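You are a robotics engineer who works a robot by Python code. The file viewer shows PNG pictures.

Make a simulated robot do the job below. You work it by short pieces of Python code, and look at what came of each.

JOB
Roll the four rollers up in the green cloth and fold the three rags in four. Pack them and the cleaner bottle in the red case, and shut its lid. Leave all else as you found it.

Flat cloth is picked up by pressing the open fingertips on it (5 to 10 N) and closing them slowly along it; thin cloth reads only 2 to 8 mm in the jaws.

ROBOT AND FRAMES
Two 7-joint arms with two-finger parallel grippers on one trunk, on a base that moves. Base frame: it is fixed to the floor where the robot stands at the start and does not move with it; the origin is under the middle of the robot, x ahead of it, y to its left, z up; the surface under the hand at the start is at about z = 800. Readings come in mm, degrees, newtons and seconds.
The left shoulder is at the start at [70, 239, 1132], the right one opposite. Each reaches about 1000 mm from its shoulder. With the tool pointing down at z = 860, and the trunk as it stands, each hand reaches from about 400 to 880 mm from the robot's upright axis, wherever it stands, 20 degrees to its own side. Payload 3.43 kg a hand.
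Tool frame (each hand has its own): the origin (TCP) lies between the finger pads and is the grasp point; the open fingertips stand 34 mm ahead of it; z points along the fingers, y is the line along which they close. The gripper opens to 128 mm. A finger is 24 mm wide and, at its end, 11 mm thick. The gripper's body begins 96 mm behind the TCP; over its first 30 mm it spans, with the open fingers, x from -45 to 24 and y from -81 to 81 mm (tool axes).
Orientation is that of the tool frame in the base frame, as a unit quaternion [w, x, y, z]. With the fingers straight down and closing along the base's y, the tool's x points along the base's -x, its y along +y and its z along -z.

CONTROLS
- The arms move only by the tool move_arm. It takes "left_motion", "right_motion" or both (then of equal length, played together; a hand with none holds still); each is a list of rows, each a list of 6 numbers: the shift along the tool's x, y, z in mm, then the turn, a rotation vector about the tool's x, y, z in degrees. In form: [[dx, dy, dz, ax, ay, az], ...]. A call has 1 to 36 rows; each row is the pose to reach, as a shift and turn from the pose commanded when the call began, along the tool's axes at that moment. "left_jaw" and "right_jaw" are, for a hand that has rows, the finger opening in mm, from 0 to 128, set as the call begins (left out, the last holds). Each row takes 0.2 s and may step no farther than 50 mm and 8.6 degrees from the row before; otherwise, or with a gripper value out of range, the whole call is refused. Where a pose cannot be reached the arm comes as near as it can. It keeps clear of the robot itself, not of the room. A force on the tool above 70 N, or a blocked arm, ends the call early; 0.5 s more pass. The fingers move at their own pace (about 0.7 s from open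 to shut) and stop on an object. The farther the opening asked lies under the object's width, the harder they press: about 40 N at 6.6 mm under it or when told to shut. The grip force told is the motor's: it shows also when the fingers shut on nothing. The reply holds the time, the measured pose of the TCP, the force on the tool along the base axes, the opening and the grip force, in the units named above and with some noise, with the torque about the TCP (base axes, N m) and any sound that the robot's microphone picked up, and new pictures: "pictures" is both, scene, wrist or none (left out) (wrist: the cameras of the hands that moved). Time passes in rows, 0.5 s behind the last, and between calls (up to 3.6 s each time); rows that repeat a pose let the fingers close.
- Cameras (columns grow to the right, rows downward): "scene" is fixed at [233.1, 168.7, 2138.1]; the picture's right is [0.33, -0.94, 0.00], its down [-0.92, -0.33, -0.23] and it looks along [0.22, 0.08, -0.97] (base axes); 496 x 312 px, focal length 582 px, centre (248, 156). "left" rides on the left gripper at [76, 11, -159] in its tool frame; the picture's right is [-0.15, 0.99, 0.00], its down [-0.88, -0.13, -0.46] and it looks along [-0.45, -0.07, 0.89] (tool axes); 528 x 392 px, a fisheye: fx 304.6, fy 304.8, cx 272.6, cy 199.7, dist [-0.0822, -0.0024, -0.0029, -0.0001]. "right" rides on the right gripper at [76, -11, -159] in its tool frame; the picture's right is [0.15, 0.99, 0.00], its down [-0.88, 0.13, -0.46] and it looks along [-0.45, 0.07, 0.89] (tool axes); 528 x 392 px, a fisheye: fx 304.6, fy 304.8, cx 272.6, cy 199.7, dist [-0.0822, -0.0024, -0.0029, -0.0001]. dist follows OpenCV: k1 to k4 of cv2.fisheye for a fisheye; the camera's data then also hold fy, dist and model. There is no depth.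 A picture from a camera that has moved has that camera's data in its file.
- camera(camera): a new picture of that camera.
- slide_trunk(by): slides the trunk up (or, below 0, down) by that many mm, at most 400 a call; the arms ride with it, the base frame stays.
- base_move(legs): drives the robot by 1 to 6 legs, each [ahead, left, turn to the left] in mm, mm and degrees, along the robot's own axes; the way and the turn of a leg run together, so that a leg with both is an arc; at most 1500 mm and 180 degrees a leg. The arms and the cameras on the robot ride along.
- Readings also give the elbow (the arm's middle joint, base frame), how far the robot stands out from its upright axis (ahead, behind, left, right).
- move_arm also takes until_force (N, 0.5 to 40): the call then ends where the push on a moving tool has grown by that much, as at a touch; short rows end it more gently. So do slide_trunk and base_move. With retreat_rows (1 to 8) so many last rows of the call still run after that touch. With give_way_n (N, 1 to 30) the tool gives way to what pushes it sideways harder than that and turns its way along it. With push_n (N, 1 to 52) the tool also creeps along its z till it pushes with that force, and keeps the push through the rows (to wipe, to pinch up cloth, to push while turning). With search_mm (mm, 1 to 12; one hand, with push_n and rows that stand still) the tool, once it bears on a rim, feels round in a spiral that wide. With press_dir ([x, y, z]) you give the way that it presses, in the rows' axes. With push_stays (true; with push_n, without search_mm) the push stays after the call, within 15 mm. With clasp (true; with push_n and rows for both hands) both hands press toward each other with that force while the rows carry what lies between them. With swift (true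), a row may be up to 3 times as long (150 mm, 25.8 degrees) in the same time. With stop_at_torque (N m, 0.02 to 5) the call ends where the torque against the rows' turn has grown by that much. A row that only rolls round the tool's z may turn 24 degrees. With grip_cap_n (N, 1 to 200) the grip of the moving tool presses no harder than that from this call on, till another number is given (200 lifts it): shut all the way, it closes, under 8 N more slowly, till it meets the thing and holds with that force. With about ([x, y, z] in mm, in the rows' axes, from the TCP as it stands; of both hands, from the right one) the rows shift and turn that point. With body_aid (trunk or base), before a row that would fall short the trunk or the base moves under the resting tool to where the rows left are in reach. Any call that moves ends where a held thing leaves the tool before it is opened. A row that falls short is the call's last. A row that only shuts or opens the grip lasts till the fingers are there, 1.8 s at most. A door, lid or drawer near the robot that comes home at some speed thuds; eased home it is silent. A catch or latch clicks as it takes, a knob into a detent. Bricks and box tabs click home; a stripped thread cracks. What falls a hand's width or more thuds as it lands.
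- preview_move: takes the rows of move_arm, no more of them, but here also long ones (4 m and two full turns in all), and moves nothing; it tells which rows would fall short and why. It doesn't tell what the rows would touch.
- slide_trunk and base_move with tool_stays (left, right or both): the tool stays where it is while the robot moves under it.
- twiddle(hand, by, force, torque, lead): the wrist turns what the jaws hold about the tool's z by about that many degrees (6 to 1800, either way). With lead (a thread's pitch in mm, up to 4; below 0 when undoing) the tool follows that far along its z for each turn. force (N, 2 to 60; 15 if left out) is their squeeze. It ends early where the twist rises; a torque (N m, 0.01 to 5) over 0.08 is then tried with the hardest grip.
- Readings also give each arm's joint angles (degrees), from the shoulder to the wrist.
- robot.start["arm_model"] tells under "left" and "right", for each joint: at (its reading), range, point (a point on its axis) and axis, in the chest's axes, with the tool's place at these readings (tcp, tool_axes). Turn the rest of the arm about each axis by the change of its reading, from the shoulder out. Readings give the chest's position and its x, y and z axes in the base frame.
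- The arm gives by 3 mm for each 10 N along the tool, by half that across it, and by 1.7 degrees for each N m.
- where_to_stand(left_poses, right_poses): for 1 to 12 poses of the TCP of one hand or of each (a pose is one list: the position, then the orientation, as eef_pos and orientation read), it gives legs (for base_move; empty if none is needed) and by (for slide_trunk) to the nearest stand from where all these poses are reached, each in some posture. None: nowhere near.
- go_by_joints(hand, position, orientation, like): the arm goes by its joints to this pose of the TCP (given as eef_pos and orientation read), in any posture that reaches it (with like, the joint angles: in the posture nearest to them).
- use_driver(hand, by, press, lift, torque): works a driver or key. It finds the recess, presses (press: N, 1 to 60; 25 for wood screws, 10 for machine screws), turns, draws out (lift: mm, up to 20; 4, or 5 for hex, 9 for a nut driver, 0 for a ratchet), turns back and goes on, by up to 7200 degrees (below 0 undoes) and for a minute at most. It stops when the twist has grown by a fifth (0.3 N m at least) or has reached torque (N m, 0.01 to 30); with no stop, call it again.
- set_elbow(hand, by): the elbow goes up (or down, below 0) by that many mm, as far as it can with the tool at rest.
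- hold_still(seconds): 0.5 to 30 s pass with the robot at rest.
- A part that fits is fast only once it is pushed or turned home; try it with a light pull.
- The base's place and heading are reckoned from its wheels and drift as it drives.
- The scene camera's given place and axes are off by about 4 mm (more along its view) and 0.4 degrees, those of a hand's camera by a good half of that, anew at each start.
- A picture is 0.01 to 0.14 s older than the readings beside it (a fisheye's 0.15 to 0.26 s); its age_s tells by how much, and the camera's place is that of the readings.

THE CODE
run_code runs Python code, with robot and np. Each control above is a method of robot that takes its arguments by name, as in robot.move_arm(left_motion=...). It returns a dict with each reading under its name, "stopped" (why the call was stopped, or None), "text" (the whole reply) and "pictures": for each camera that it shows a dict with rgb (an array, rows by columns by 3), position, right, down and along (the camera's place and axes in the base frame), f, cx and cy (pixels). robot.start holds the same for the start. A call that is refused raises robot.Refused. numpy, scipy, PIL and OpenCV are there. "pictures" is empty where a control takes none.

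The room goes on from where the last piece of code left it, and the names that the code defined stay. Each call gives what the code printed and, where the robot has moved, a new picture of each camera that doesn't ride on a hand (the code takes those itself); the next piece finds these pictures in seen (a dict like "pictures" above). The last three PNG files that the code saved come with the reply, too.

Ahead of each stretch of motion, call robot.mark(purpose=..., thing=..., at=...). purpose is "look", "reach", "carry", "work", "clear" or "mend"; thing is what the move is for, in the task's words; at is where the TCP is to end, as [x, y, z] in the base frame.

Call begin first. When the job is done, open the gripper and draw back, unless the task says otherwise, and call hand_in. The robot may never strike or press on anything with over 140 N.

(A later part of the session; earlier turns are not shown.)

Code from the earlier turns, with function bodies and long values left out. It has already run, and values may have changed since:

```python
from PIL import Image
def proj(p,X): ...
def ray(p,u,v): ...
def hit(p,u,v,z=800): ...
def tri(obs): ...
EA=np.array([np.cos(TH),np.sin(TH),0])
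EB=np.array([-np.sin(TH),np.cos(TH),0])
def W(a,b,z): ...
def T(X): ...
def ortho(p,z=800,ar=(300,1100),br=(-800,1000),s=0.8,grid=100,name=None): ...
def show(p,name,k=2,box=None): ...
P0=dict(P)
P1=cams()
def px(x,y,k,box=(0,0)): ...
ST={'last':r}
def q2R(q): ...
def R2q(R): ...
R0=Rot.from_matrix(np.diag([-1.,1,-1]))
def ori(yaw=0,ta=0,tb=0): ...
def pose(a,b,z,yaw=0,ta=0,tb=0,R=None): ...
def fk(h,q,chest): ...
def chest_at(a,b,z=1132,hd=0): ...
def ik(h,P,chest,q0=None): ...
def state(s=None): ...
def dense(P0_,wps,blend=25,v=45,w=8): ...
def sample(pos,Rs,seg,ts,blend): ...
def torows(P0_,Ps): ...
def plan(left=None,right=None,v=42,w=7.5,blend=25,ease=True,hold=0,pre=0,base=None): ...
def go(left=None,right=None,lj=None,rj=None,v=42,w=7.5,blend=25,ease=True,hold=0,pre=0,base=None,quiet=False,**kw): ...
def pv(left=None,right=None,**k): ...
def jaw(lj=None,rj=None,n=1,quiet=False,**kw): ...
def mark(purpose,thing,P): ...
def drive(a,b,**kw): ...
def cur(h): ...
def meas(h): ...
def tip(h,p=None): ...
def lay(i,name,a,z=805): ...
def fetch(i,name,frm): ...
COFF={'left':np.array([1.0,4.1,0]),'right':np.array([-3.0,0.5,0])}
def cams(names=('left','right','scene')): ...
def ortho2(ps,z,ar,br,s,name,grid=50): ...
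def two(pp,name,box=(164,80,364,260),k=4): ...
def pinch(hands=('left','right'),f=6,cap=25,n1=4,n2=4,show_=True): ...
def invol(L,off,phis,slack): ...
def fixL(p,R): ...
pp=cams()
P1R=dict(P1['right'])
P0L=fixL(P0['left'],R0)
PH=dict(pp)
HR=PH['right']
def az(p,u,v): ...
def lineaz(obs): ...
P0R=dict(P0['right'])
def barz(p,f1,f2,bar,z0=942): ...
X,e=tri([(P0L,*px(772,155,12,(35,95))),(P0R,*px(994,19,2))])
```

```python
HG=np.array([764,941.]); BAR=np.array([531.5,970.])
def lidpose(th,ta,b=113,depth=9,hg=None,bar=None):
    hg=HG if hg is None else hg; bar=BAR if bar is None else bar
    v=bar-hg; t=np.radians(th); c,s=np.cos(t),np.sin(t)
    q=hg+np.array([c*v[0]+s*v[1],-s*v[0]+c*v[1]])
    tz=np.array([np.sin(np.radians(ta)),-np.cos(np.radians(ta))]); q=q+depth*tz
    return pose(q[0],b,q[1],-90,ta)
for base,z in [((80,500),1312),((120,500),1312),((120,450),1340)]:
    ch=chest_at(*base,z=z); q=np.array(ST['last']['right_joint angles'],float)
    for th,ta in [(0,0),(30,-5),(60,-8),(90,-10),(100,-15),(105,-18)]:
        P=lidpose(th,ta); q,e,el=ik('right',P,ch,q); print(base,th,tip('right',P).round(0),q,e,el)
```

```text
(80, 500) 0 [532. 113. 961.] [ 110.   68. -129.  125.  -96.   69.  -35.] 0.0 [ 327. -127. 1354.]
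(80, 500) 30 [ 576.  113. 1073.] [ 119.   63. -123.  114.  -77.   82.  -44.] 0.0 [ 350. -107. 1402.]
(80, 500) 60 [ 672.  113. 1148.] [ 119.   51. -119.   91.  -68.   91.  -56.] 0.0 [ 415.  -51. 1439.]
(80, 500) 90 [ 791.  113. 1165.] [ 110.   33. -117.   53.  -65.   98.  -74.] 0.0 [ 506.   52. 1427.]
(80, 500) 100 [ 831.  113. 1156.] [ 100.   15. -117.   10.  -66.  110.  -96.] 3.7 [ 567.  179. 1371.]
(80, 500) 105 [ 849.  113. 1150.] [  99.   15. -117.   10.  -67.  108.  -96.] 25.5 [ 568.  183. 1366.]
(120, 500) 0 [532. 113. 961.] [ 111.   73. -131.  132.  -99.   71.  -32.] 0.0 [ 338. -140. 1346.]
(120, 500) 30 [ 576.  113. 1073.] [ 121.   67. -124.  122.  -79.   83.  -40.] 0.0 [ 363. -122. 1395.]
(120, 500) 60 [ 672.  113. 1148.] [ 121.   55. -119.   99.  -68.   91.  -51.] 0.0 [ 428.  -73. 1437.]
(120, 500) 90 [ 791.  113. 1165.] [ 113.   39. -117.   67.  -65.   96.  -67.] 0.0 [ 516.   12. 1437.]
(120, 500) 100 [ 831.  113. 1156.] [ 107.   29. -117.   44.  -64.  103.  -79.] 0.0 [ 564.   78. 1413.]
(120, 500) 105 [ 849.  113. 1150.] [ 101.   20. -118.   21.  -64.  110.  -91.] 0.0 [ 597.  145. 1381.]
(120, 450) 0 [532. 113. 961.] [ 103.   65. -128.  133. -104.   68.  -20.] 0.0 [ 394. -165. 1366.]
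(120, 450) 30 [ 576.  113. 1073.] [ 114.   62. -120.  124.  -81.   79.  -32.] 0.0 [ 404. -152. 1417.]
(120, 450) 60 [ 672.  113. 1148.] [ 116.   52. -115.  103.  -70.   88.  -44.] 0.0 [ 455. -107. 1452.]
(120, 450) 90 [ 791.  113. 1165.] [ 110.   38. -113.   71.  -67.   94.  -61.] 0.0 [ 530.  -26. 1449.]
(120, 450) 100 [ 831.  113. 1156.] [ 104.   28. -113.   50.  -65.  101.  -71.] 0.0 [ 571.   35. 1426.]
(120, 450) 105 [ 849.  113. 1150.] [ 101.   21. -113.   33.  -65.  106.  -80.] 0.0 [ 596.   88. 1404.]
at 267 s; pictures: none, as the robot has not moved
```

```python
mark('reach','lid of the red case',lidpose(0,0))
drive(118,500,tool_stays='both')
r=robot.slide_trunk(by=180,tool_stays='both');ST['last']=r;state()
go(right=[pose(531.5,116,1020,-90),pose(531.5,113,992,-90)],rj=30,v=30)
pp=cams(('right',)); show(pp['right'],'a.png',3,(100,20,440,300))
```

```text
t 269.8 stopped None base [115.8 502.4] 0.9 chest z 1130.4
left tip [762.1 521.6 900.2] z [-0.05 -0.   -1.  ] y [ 1.   -0.01 -0.05] F [ 0.1 -0.3  0.2] w 12.2 gf 0.0 q [98, 14, -96, 81, 101, -88, -25] el [ 604.  817. 1185.]
right tip [ 534.7  149.4 1068.5] z [-0.  0. -1.] y [ 1.  0. -0.] F [0.4 0.1 0. ] w 36.3 gf 0.1 q [141, 66, -114, 126, -60, 98, -32] el [ 332. -117. 1279.]
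t 273.1 stopped None base [115.7 502.4] 0.9 chest z 1307.4
left tip [762.1 521.6 899.6] z [-0.05 -0.   -1.  ] y [ 1.   -0.01 -0.05] F [ 0.1  0.3 -0.3] w 12.2 gf 0.1 q [84, 12, -102, 77, 90, -76, -26] el [ 606.  806. 1258.]
right tip [ 535.   149.3 1068.2] z [-0.  0. -1.] y [ 1.  0. -0.] F [ 0.5 -0.4  0.2] w 36.3 gf 0.0 q [125, 70, -124, 136, -83, 81, -28] el [ 348. -130. 1390.]
t 274.4 stopped None base [115.8 502.4] 0.9 chest z 1310.7
left tip [762.1 521.8 899.9] z [-0.05 -0.   -1.  ] y [ 1.   -0.01 -0.05] F [ 0.4  0.4 -0.5] w 12.2 gf 0.0 q [84, 12, -103, 77, 90, -76, -26] el [ 606.  806. 1260.]
right tip [531.2 112.9 991.7] z [ 0. -0. -1.] y [1. 0. 0.] F [ 0.2  0.2 -0.1] w 30.2 gf 0.1 q [110, 76, -122, 134, -96, 78, -32] el [ 325. -146. 1339.]
  > right joints allow a turn about the tool's z of: [200.0, -140.0]
at 274 s; pictures: scene, a.png
```

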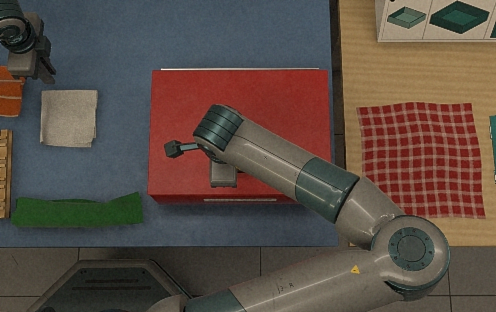

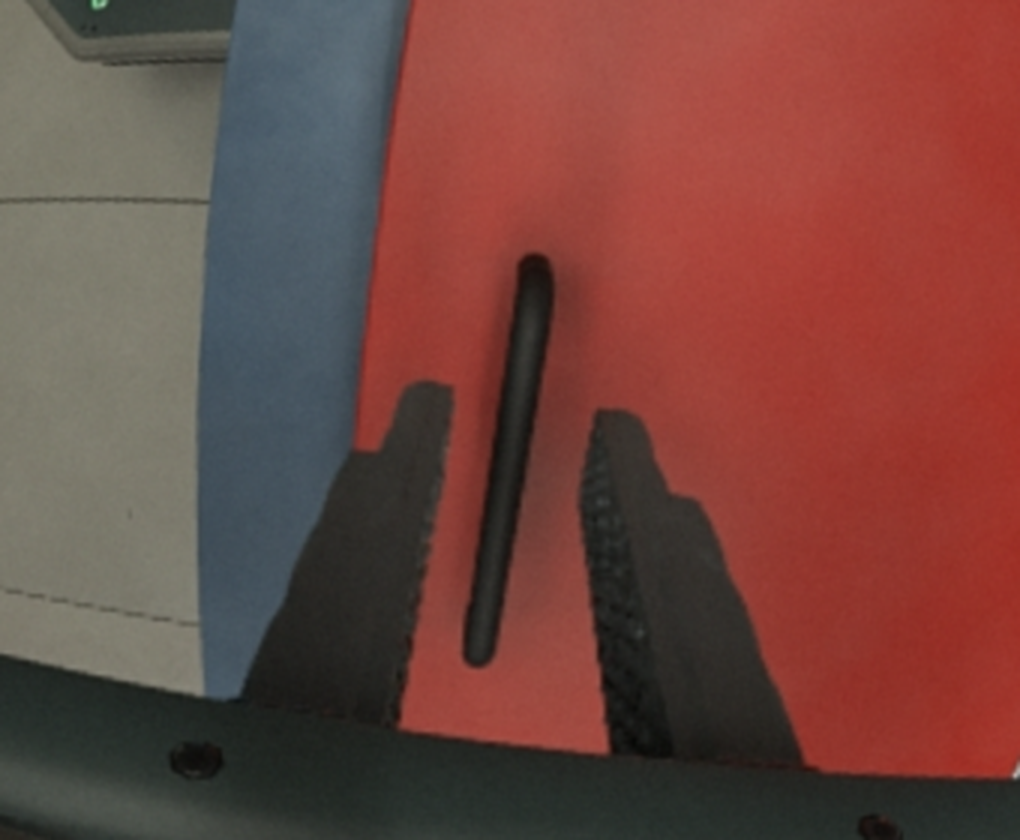

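```python
H2=pp['right']
X,e=tri([(HR,*px(272,705,6,(210,110))),(H2,*px(478,654,3,(100,20)))]);print('right bend',T(X).round(1),e)
X,e=tri([(HR,*px(357,120,6,(210,110))),(H2,*px(535,268,3,(100,20)))]);print('left foot',T(X).round(1),e)
print(T(hit(H2,*px(510,460,3,(100,20)),970)).round(1),T(hit(H2,*px(380,200,3,(100,20)),942)).round(1))
BAR=np.array([T(hit(H2,*px(510,460,3,(100,20)),970))[0],970.]); HG=np.array([BAR[0]+232.5,941])
go(right=[lidpose(0,0,depth=13)],v=15,until_force=8)
r=jaw(rj=0,n=2,grip_cap_n=12)
pp=cams(('right',)); show(pp['right'],'a.png',3,(100,20,440,300))
```

```text
right bend [532.3  14.1 931.2] [array([0., 0.]), array([ 0., -0.])]
left foot [531.2 146.1 946.9] [array([-0.6, -0.3]), array([0.8, 0.4])]
[530.9 100.4 970. ] [487.  158.9 942. ]
t 276.2 stopped None base [115.7 502.4] 0.9 chest z 1310.7
left tip [762.2 521.7 899.9] z [-0.05 -0.   -1.  ] y [ 1.   -0.01 -0.05] F [ 0.3  0.4 -0.4] w 12.2 gf 0.1 q [84, 12, -103, 77, 90, -76, -26] el [ 606.  806. 1260.]
right tip [531.  113.1 957.4] z [ 0. -0. -1.] y [1. 0. 0.] F [0.1 0.1 0. ] w 30.2 gf 0.0 q [105, 75, -123, 133, -101, 74, -31] el [ 332. -143. 1329.]
  > right joints allow a turn about the tool's z of: [200.0, -140.0]
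t 278.1 stopped None base [115.8 502.4] 0.9 chest z 1310.7
left tip [762.3 521.7 899.8] z [-0.05 -0.   -1.  ] y [ 1.   -0.01 -0.05] F [ 0.1  0.2 -0.6] w 12.2 gf 0.0 q [84, 12, -103, 77, 90, -76, -26] el [ 606.  806. 1260.]
right tip [531.3 113.3 957.8] z [-0.  0. -1.] y [ 1.  0. -0.] F [ 2.6 -0.7  1. ] w 9.7 gf 24.5 q [105, 75, -123, 133, -100, 74, -31] el [ 332. -144. 1329.]
  > right joints allow a turn about the tool's z of: [200.0, -140.0]
at 278 s; pictures: scene, a.png
```

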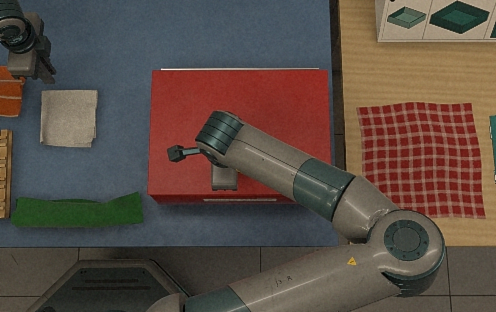

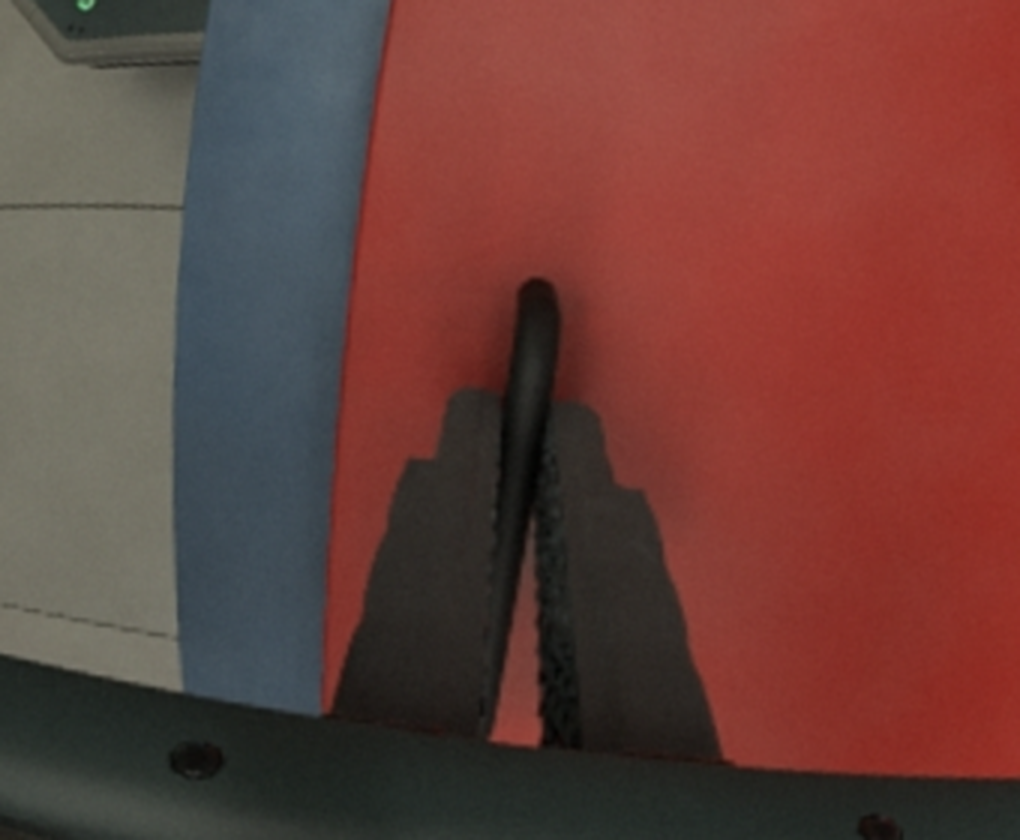

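```python
mark('work','lid of the red case',lidpose(98,-14,depth=13))
BAR[0]+=0.7; HG[0]+=0.7
def tau(th): return float(np.interp(th,[0,30,60,90,100,106],[0,-5,-9,-12,-16,-18]))
def lidgo(t0,t1,step=5,v=18,**k):
    n=max(1,int(abs(t1-t0)/step)); ths=np.linspace(t0,t1,n+1)[1:]
    return go(right=[lidpose(t,tau(t),depth=13) for t in ths],v=v,blend=0,**k)
lidgo(0,30)
pp=cams(('right',)); show(pp['right'],'a.png',2)
```

```text
t 280.2 stopped None base [115.7 502.4] 0.9 chest z 1312.7
left tip [762.5 521.9 899.7] z [-0.05 -0.   -1.  ] y [ 1.   -0.01 -0.05] F [-0.3  0.4 -0.3] w 12.2 gf 0.2 q [84, 12, -103, 77, 90, -76, -26] el [ 606.  805. 1261.]
right tip [ 575.6  113.6 1068.5] z [-0.09  0.   -1.  ] y [ 1.    0.   -0.09] F [ 0.5  3.6 -4.4] w 9.9 gf 12.4 q [114, 70, -115, 123, -80, 87, -39] el [ 360. -129. 1372.]
  > right joints allow a turn about the tool's z of: [210.0, -130.0]
at 280 s; pictures: scene, a.png
```

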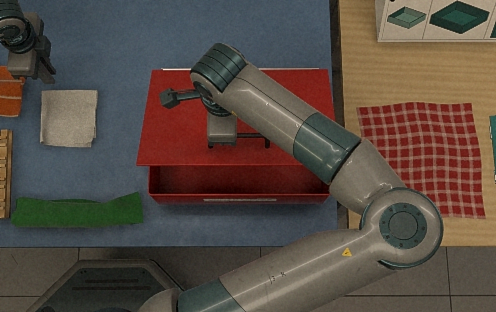

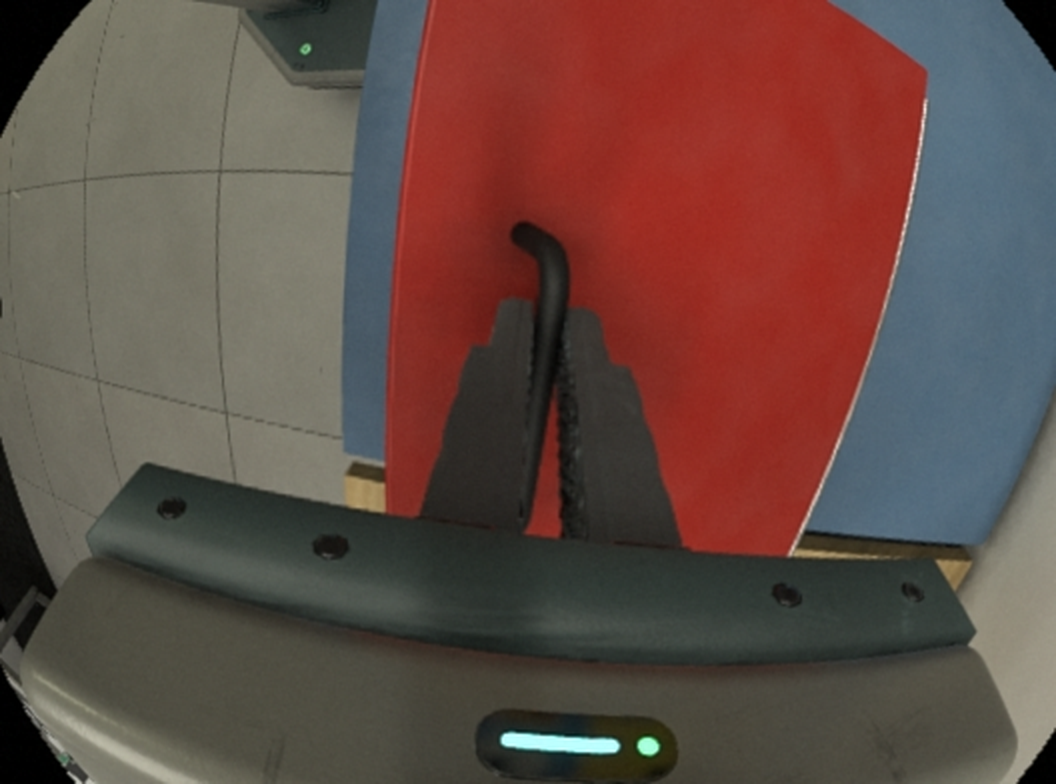

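```python
lidgo(30,85,v=20)
pp=cams(('right',)); show(pp['right'],'a.png',2)
```

```text
t 283.2 stopped None base [115.8 502.4] 0.9 chest z 1310.4
left tip [761.8 522.1 900.2] z [-0.05 -0.   -1.  ] y [ 1.   -0.01 -0.05] F [0.  0.1 0.4] w 12.2 gf 0.2 q [84, 12, -103, 77, 90, -76, -26] el [ 606.  805. 1260.]
right tip [ 769.8  114.4 1165.8] z [-0.2  -0.   -0.98] y [ 0.98 -0.01 -0.2 ] F [-1.4  3.8  4. ] w 9.9 gf 12.2 q [113, 44, -112, 73, -68, 100, -62] el [ 504.   -9. 1427.]
  > right joints allow a turn about the tool's z of: [240.0, -110.0]
at 283 s; pictures: scene, a.png
```

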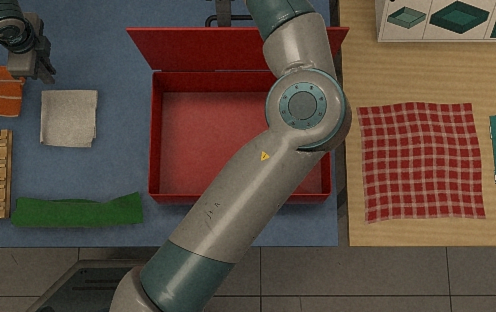

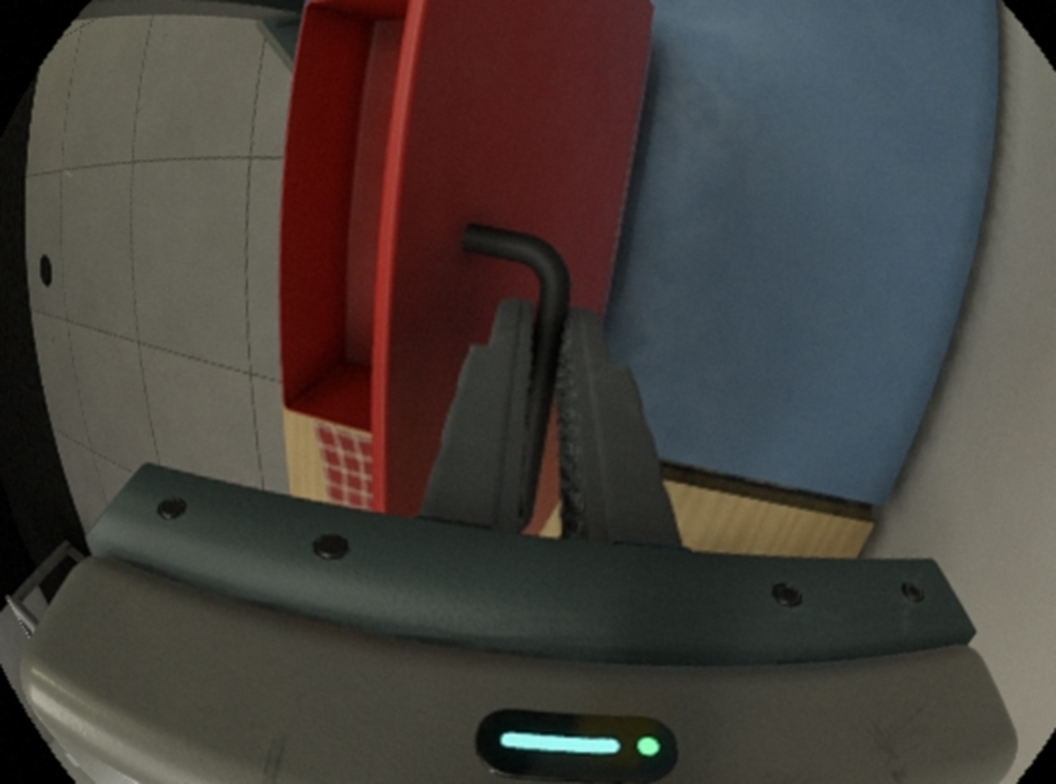

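```python
def tau(th): return float(np.interp(th,[0,30,60,85,100,108],[0,-5,-9,-11.5,-14,-17]))
BAR0=BAR.copy(); HG=HG+[0,1.2]; BAR=BAR+[0,1.2]
lidgo(85,107,step=2,v=9,ease=False,until_force=5)
pp=cams(('right',)); show(pp['right'],'a.png',2)
```

```text
t 287.1 stopped stopped in row 10 (right hand): the force on the tool changed by as much as was asked; the commanded pose now lies on the row's line, as far along as the tool got base [115.7 502.3] 0.9 chest z 1310.2
left tip [762.4 521.5 899.8] z [-0.05 -0.   -1.  ] y [ 1.   -0.01 -0.05] F [-0.  -0.1  0.6] w 12.2 gf 0.0 q [84, 12, -103, 77, 90, -76, -26] el [ 606.  805. 1260.]
right tip [ 842.2  114.8 1152.5] z [-0.25  0.01 -0.97] y [ 0.97 -0.   -0.25] F [-1.4  2.3 -1.3] w 9.9 gf 12.5 q [105, 30, -111, 43, -68, 105, -78] el [ 569.   77. 1402.]
  > right joints allow a turn about the tool's z of: [250.0, -90.0]
  > stopped in row 10 (right hand): the force on the tool changed by as much as was asked; the commanded pose now lies on the row's line, as far along as the tool got
at 287 s; pictures: scene, a.png
```

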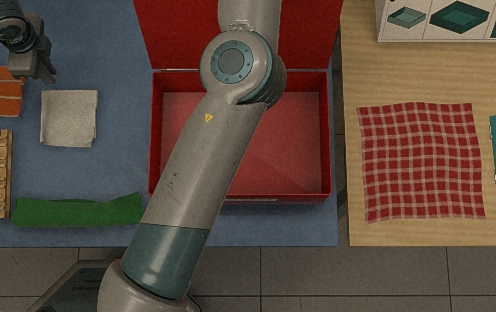

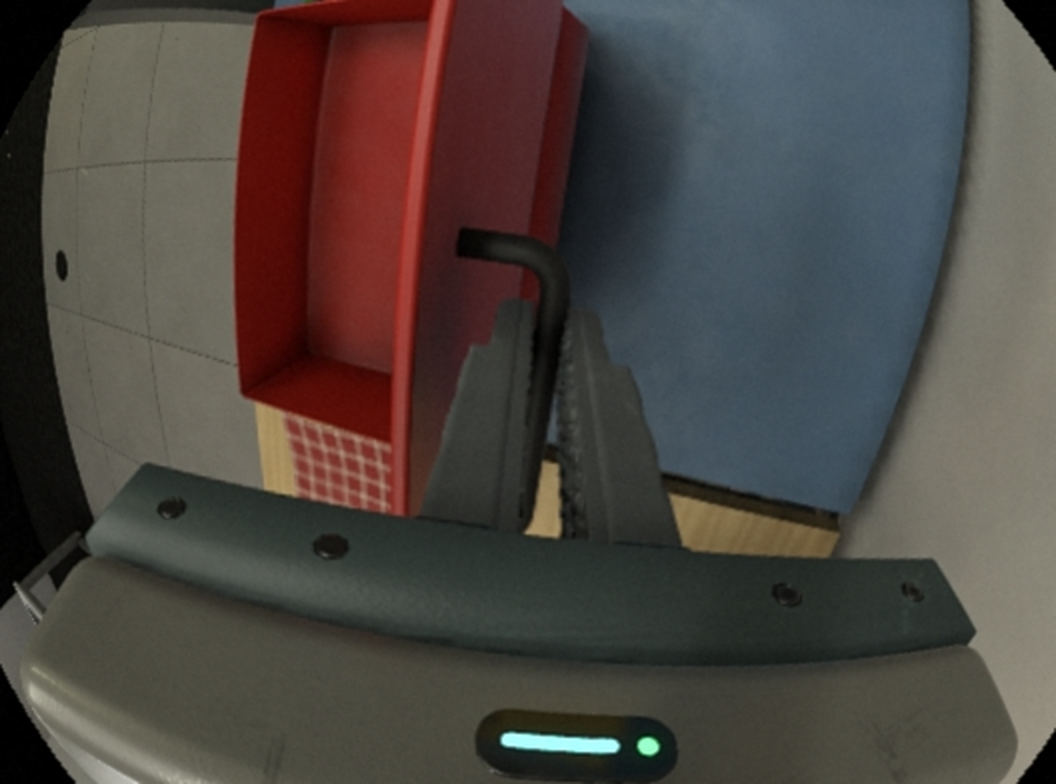

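```python
PA=pp['right']
r=jaw(rj=18,n=2,grip_cap_n=200)
pp=cams(('right',)); 
im=Image.new('RGB',(1400,900))
for i,p in enumerate((PA,pp['right'])): im.paste(Image.fromarray(p['rgb']).crop((180,80,320,260)).resize((700,900),Image.LANCZOS),(700*i,0))
im.save('a.png')
```

```text
t 288.6 stopped None base [115.7 502.4] 0.9 chest z 1310.4
left tip [762.2 521.8 900.1] z [-0.05 -0.   -1.  ] y [ 1.   -0.01 -0.05] F [-0.2 -0.   0. ] w 12.2 gf 0.1 q [84, 12, -103, 78, 90, -76, -26] el [ 606.  806. 1260.]
right tip [ 841.3  114.1 1151.7] z [-0.25  0.01 -0.97] y [ 0.97 -0.   -0.25] F [-0.6  0.5  0.1] w 17.9 gf 0.1 q [105, 30, -111, 44, -68, 105, -78] el [ 567.   76. 1402.]
  > right joints allow a turn about the tool's z of: [250.0, -90.0]
at 289 s; pictures: scene, a.png
```

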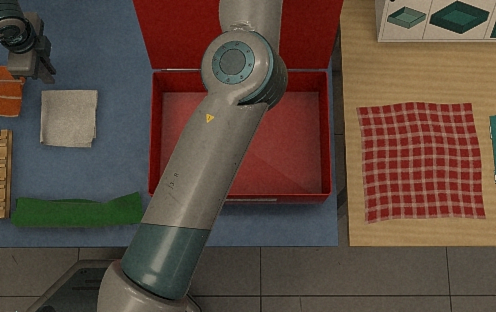

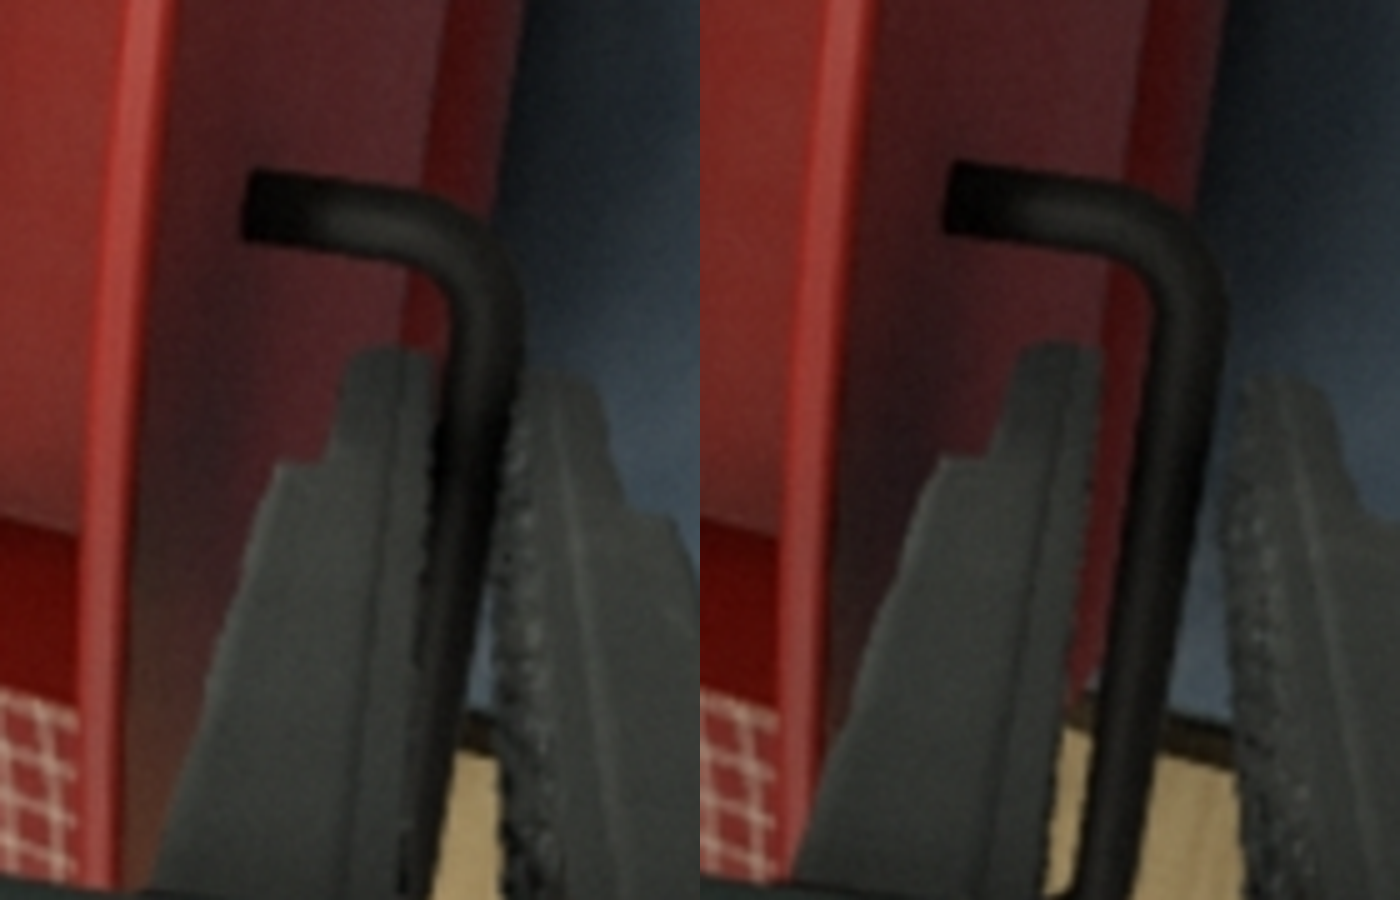

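```python
LIDOPEN=(tip('right').copy(),-14.5)
mark('clear','lid of the red case',pose(600,450,1130,-30))
A=dict(right=[pose(850,114,1190,-90,-13),pose(853,118,1240,-90,-8),pose(770,190,1262,-80,0),pose(640,360,1190,-35),pose(600,450,1130,0)])
r=robot.preview_move(**plan(**A,blend=25)); print(r['text'])
A['left']=[pose(800,560,905,-45),pose(838,594,900,0)]
r=robot.preview_move(**plan(**A,blend=25)); print(r['text'])
if 'every row is in reach' in r['text']:
    go(**A,lj=32,blend=25)
    pp=cams(('scene',)); show(pp['scene'],'a.png',3)
```

```text
every row is in reach
every row is in reach
t 293.3 stopped None base [115.7 502.4] 0.9 chest z 1310.5
left tip [838.1 594.8 899.9] z [-0.  0. -1.] y [0.01 1.   0.  ] F [-0.7 -0.4 -0.3] w 32.1 gf 0.1 q [84, 15, -101, 66, 89, -76, 50] el [ 602.  827. 1257.]
right tip [ 600.   449.9 1128.5] z [-0.  0. -1.] y [0. 1. 0.] F [ 0.4 -0.   0.1] w 17.9 gf 0.1 q [109, 25, -98, 119, -75, 82, -88] el [ 574.  114. 1439.]
  > left joints allow a turn about the tool's z of: [220.0, -120.0]
  > right joints allow a turn about the tool's z of: [290.0, -80.0]
at 293 s; pictures: scene, a.png
```

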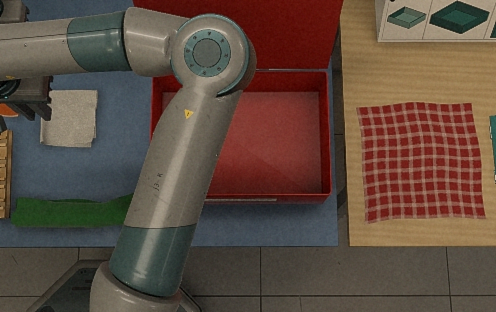

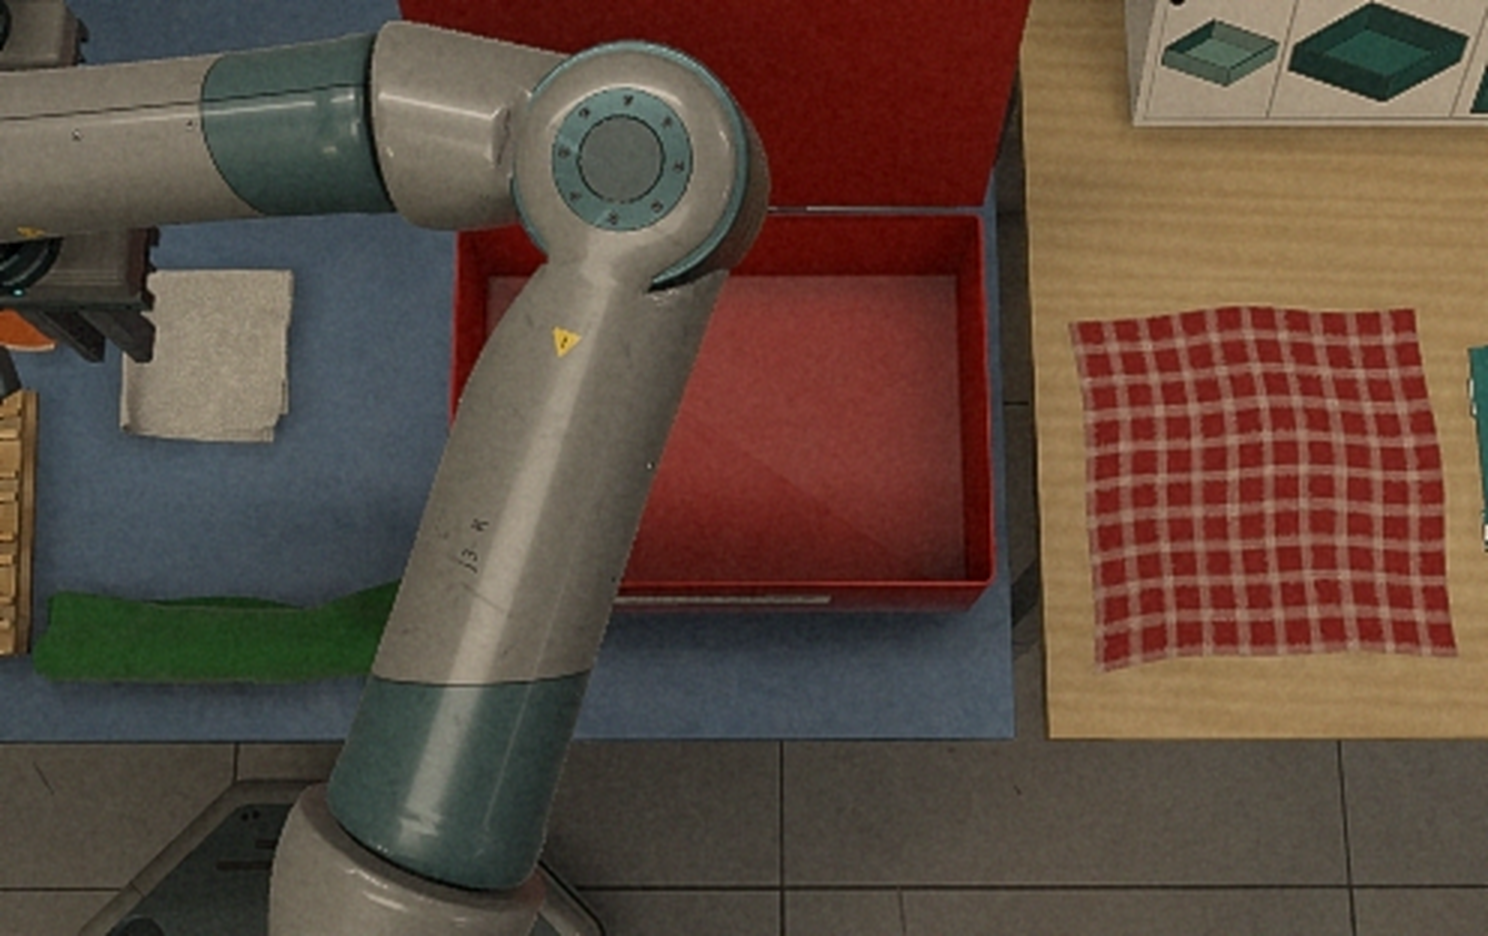

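```python
mark('reach','yellow rag and cleaner bottle',pose(802,992,803,0))
r=robot.slide_trunk(by=-180,tool_stays='left');ST['last']=r
drive(80,900)
pp=cams()
ortho2([pp['left']],808,(680,920),(830,1070),3.5,'a.png',grid=25)
show(pp['right'],'b.png',2)
```

```text
t 299.2 stopped None base [ 85.1 902.2] -0.2 chest z 1132.7
left tip [806.5 985.7 899.7] z [-0.  0. -1.] y [0.02 1.   0.  ] F [-0.7 -0.4 -0.1] w 32.1 gf 0.0 q [97, 17, -97, 70, 98, -88, 52] el [ 572. 1235. 1181.]
right tip [567.  844.3 948.5] z [-0.  0. -1.] y [0.01 1.   0.  ] F [-0.1 -0.2  0.4] w 17.9 gf 0.2 q [109, 25, -98, 118, -75, 82, -88] el [ 537.  510. 1259.]
at 299 s; pictures: scene, a.png, b.png
```

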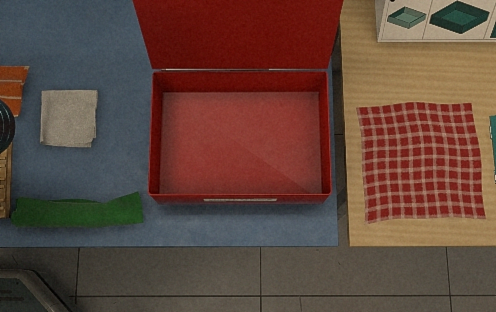

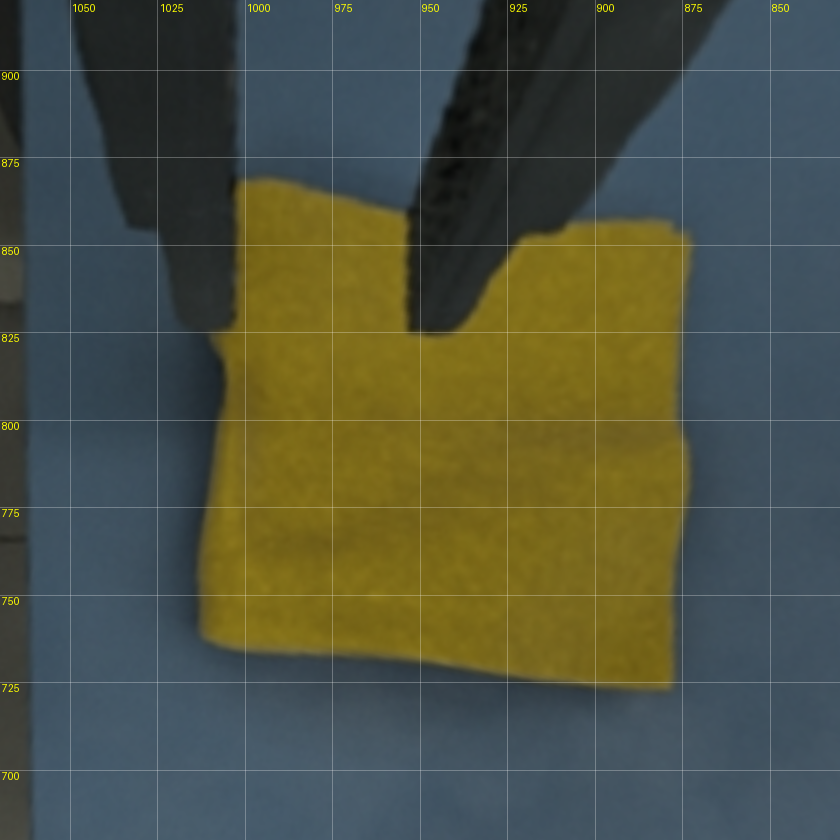

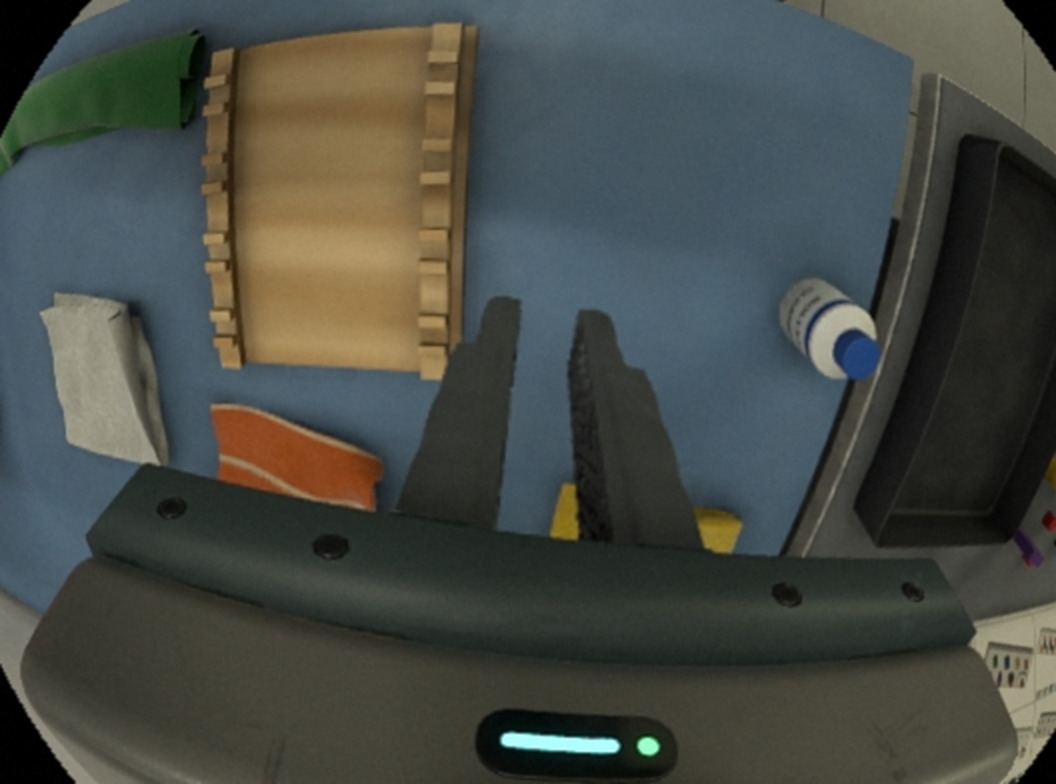

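```python
c=T(hit(pp['right'],*px(857,357,2),875)); print('cap',c.round(1))
A=dict(left=[pose(801,993,840,0,0,-2),pose(800,993,807,0,0,-2)],right=[pose(572,960,925,0),pose(c[0],c[1],895,0)])
r=robot.preview_move(**plan(**A,v=30)); print(r['text'])
go(**A,lj=34,rj=70,v=30,quiet=True)
r=pinch(('left',),f=10,cap=7)
pp=cams()
ortho2([pp['left']],806,(680,920),(830,1070),3.5,'a.png',grid=25)
show(pp['left'],'b.png',2.5,(60,0,460,300))
ortho(pp['right'],875,(520,640),(950,1070),5,10,'c.png')
```

```text
cap [ 580.7 1014.6  875. ]
every row is in reach
pressed [(array([800. , 991.6, 802.8]), 10.2)] None
t 307.0 stopped None base [ 85.1 902.3] -0.2 chest z 1132.8
left tip [800.1 991.  803.3] z [ 0.01 -0.05 -1.  ] y [ 0.    1.   -0.05] F [-0.4 -1.5 10. ] w 12.2 gf 5.3 q [89, 19, -98, 73, 93, -79, 53] el [ 570. 1251. 1124.]
right tip [ 579.9 1014.7  895.5] z [-0.  0. -1.] y [0. 1. 0.] F [ 0.2 -0.4  0. ] w 69.9 gf 0.0 q [103, 2, -99, 99, -79, 80, -84] el [ 575.  681. 1223.]
  > left joints allow a turn about the tool's z of: [220.0, -120.0]
at 307 s; pictures: scene, a.png, b.png, c.png
```

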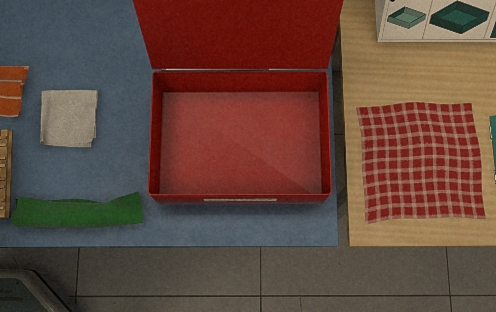

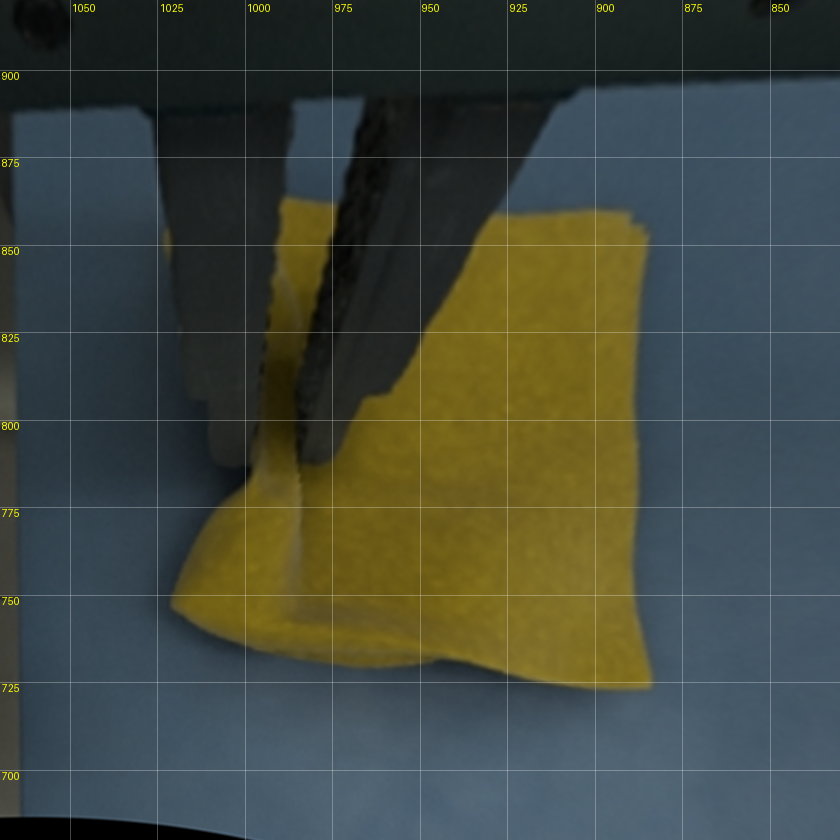

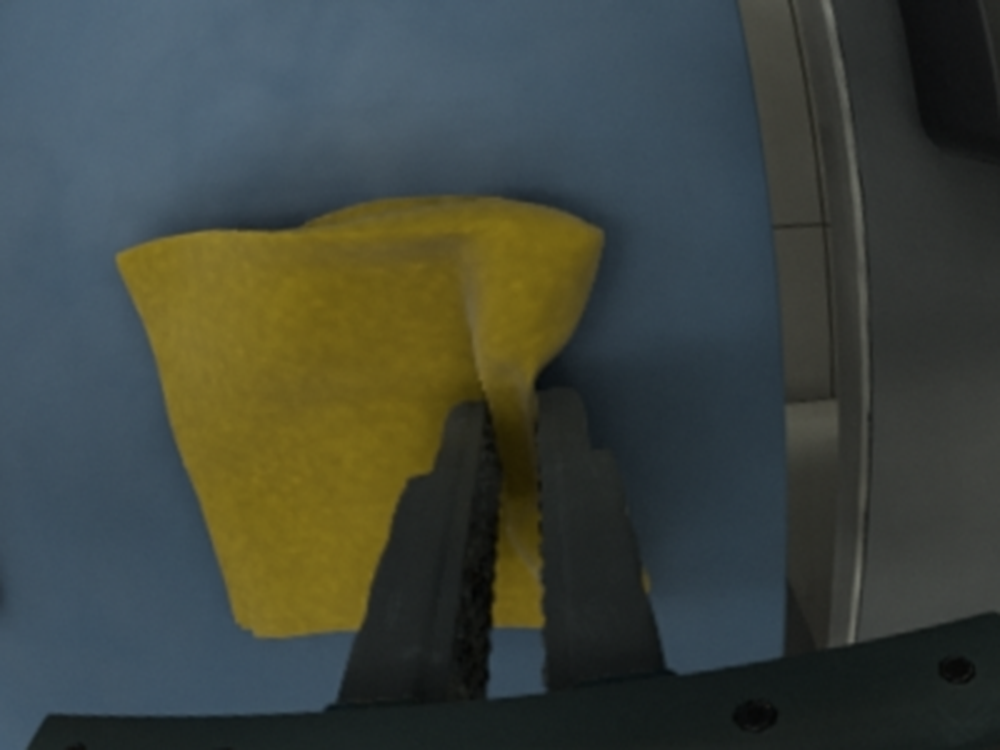

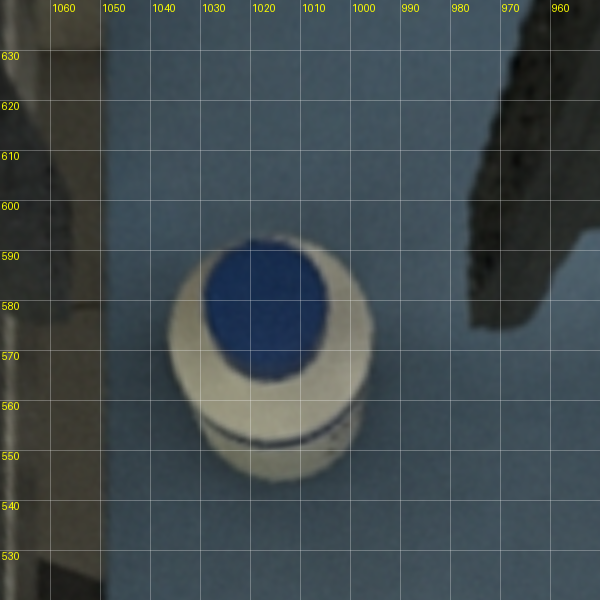

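```python
r=robot.move_arm(left_motion=[[0]*6]*3,push_n=7,left_jaw=0,grip_cap_n=25);ST['last']=r;state()
mark('reach','cleaner bottle',pose(581,1016.5,826,0))
go(right=[pose(581,1016.5,870,0),pose(581,1016.5,826,0)],v=25,quiet=True)
r=jaw(rj=30,n=2,grip_cap_n=15)
pp=cams()
two(pp,'a.png',(60,0,460,300),2)
```

```text
t 308.0 stopped None base [ 85.1 902.3] -0.2 chest z 1132.8
left tip [799.9 991.2 803.8] z [ 0.   -0.04 -1.  ] y [ 0.    1.   -0.04] F [-0.6 -2.3  7.7] w 4.6 gf 31.8 q [90, 19, -98, 73, 93, -80, 53] el [ 570. 1250. 1124.]
right tip [ 580.  1014.7  895.4] z [-0.  0. -1.] y [0. 1. 0.] F [ 0.3 -0.2  0.2] w 69.9 gf 0.0 q [103, 2, -99, 99, -79, 80, -84] el [ 575.  681. 1223.]
  > left joints allow a turn about the tool's z of: [220.0, -120.0]
t 312.1 stopped None base [ 85.1 902.3] -0.2 chest z 1132.8
left tip [799.9 991.5 803.7] z [ 0.   -0.05 -1.  ] y [ 0.01  1.   -0.05] F [-0.8 -2.5  7.8] w 4.8 gf 24.5 q [89, 19, -98, 73, 93, -79, 53] el [ 570. 1251. 1124.]
right tip [ 581.1 1016.7  825.7] z [ 0.01 -0.01 -1.  ] y [-0.    1.   -0.01] F [ 0.2 -0.4  0.5] w 43.1 gf 11.4 q [98, 0, -104, 99, -85, 75, -83] el [ 581.  690. 1184.]
  > right joints allow a turn about the tool's z of: [260.0, -80.0]
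at 312 s; pictures: scene, a.png
```

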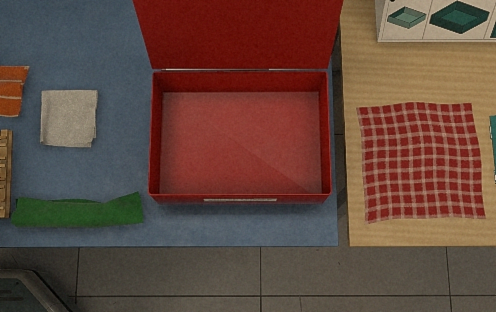

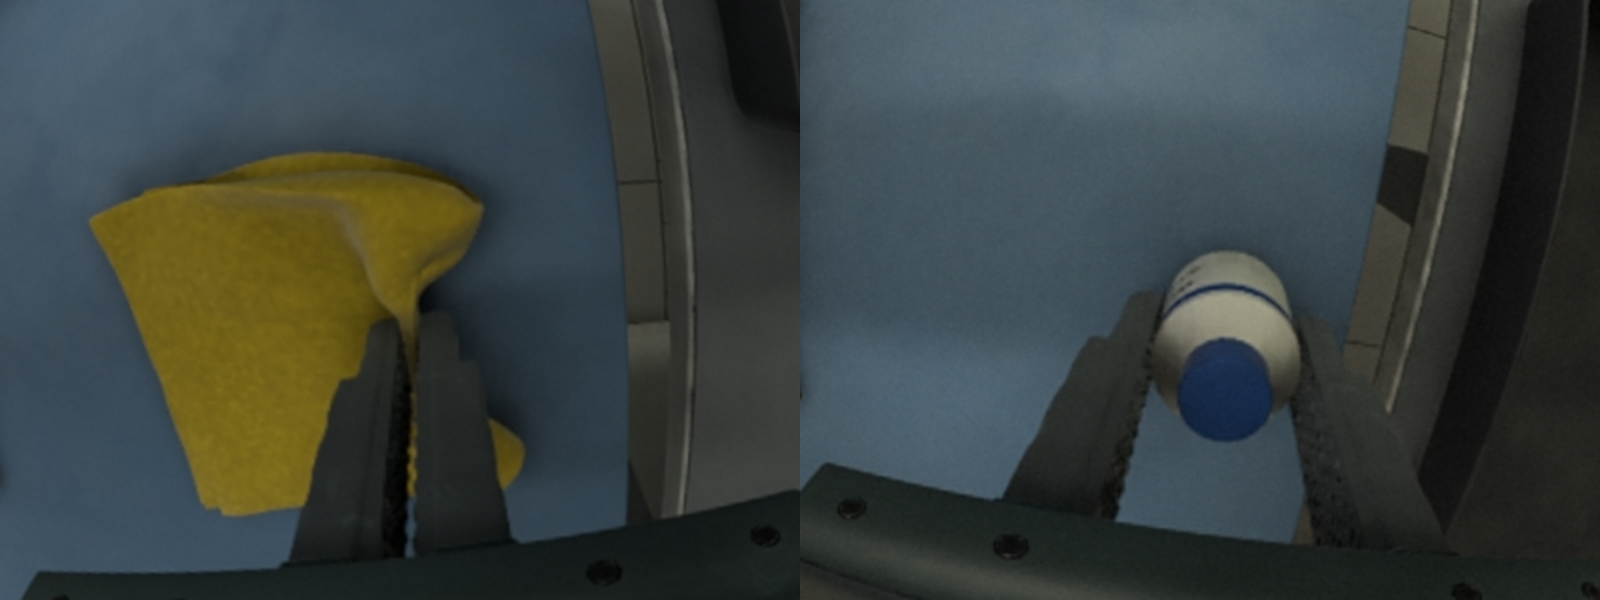

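```python
mark('carry','cleaner bottle and yellow rag',pose(560,-58,1010,-90))
A=dict(left=[pose(800,975,860,0),pose(795,945,960,0),pose(720,975,1060,-45),pose(590,1002,1095,-90)],right=[pose(581,1016,880,0),pose(585,930,960,-15),pose(595,760,1005,-55),pose(605,614,1010,-90)])
r=robot.preview_move(**plan(**A,v=32,blend=40)); print(r['text'])
if 'every row is in reach' in r['text']:
    r=go(**A,v=32,blend=40)
    if not r['stopped']:
        drive(40,230)
pp=cams()
two(pp,'a.png',(0,0,528,300),1.55)
```

```text
every row is in reach
t 317.3 stopped None base [ 85.1 902.3] -0.2 chest z 1133.6
left tip [ 589.6  999.6 1094.3] z [-0.01  0.01 -1.  ] y [ 1.    0.01 -0.01] F [-0.5  0.2 -0.1] w 4.0 gf 21.9 q [112, 29, -81, 108, 115, -102, -7] el [ 517. 1318. 1284.]
right tip [ 605.4  613.6 1008.3] z [-0.    0.01 -1.  ] y [ 1.  0. -0.] F [ 0.4 -0.4 -1. ] w 43.1 gf 11.8 q [121, 53, -107, 115, -70, 89, -31] el [ 403.  339. 1272.]
  > left joints allow a turn about the tool's z of: [170.0, -220.0]
  > right joints allow a turn about the tool's z of: [210.0, -140.0]
t 322.0 stopped None base [ 39.4 210.6] 0.7 chest z 1133.7
left tip [ 544.2  312.  1094.4] z [-0.01  0.01 -1.  ] y [ 1.    0.01 -0.01] F [ 0.2 -0.1  0. ] w 4.0 gf 22.8 q [112, 29, -81, 108, 115, -102, -7] el [ 470.  630. 1284.]
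right tip [ 562.   -73.3 1008.9] z [ 0.    0.01 -1.  ] y [1.   0.01 0.  ] F [ 0.1 -0.3 -0.8] w 43.1 gf 11.5 q [122, 53, -108, 115, -70, 89, -31] el [ 360. -349. 1275.]
at 322 s; pictures: scene, a.png
```

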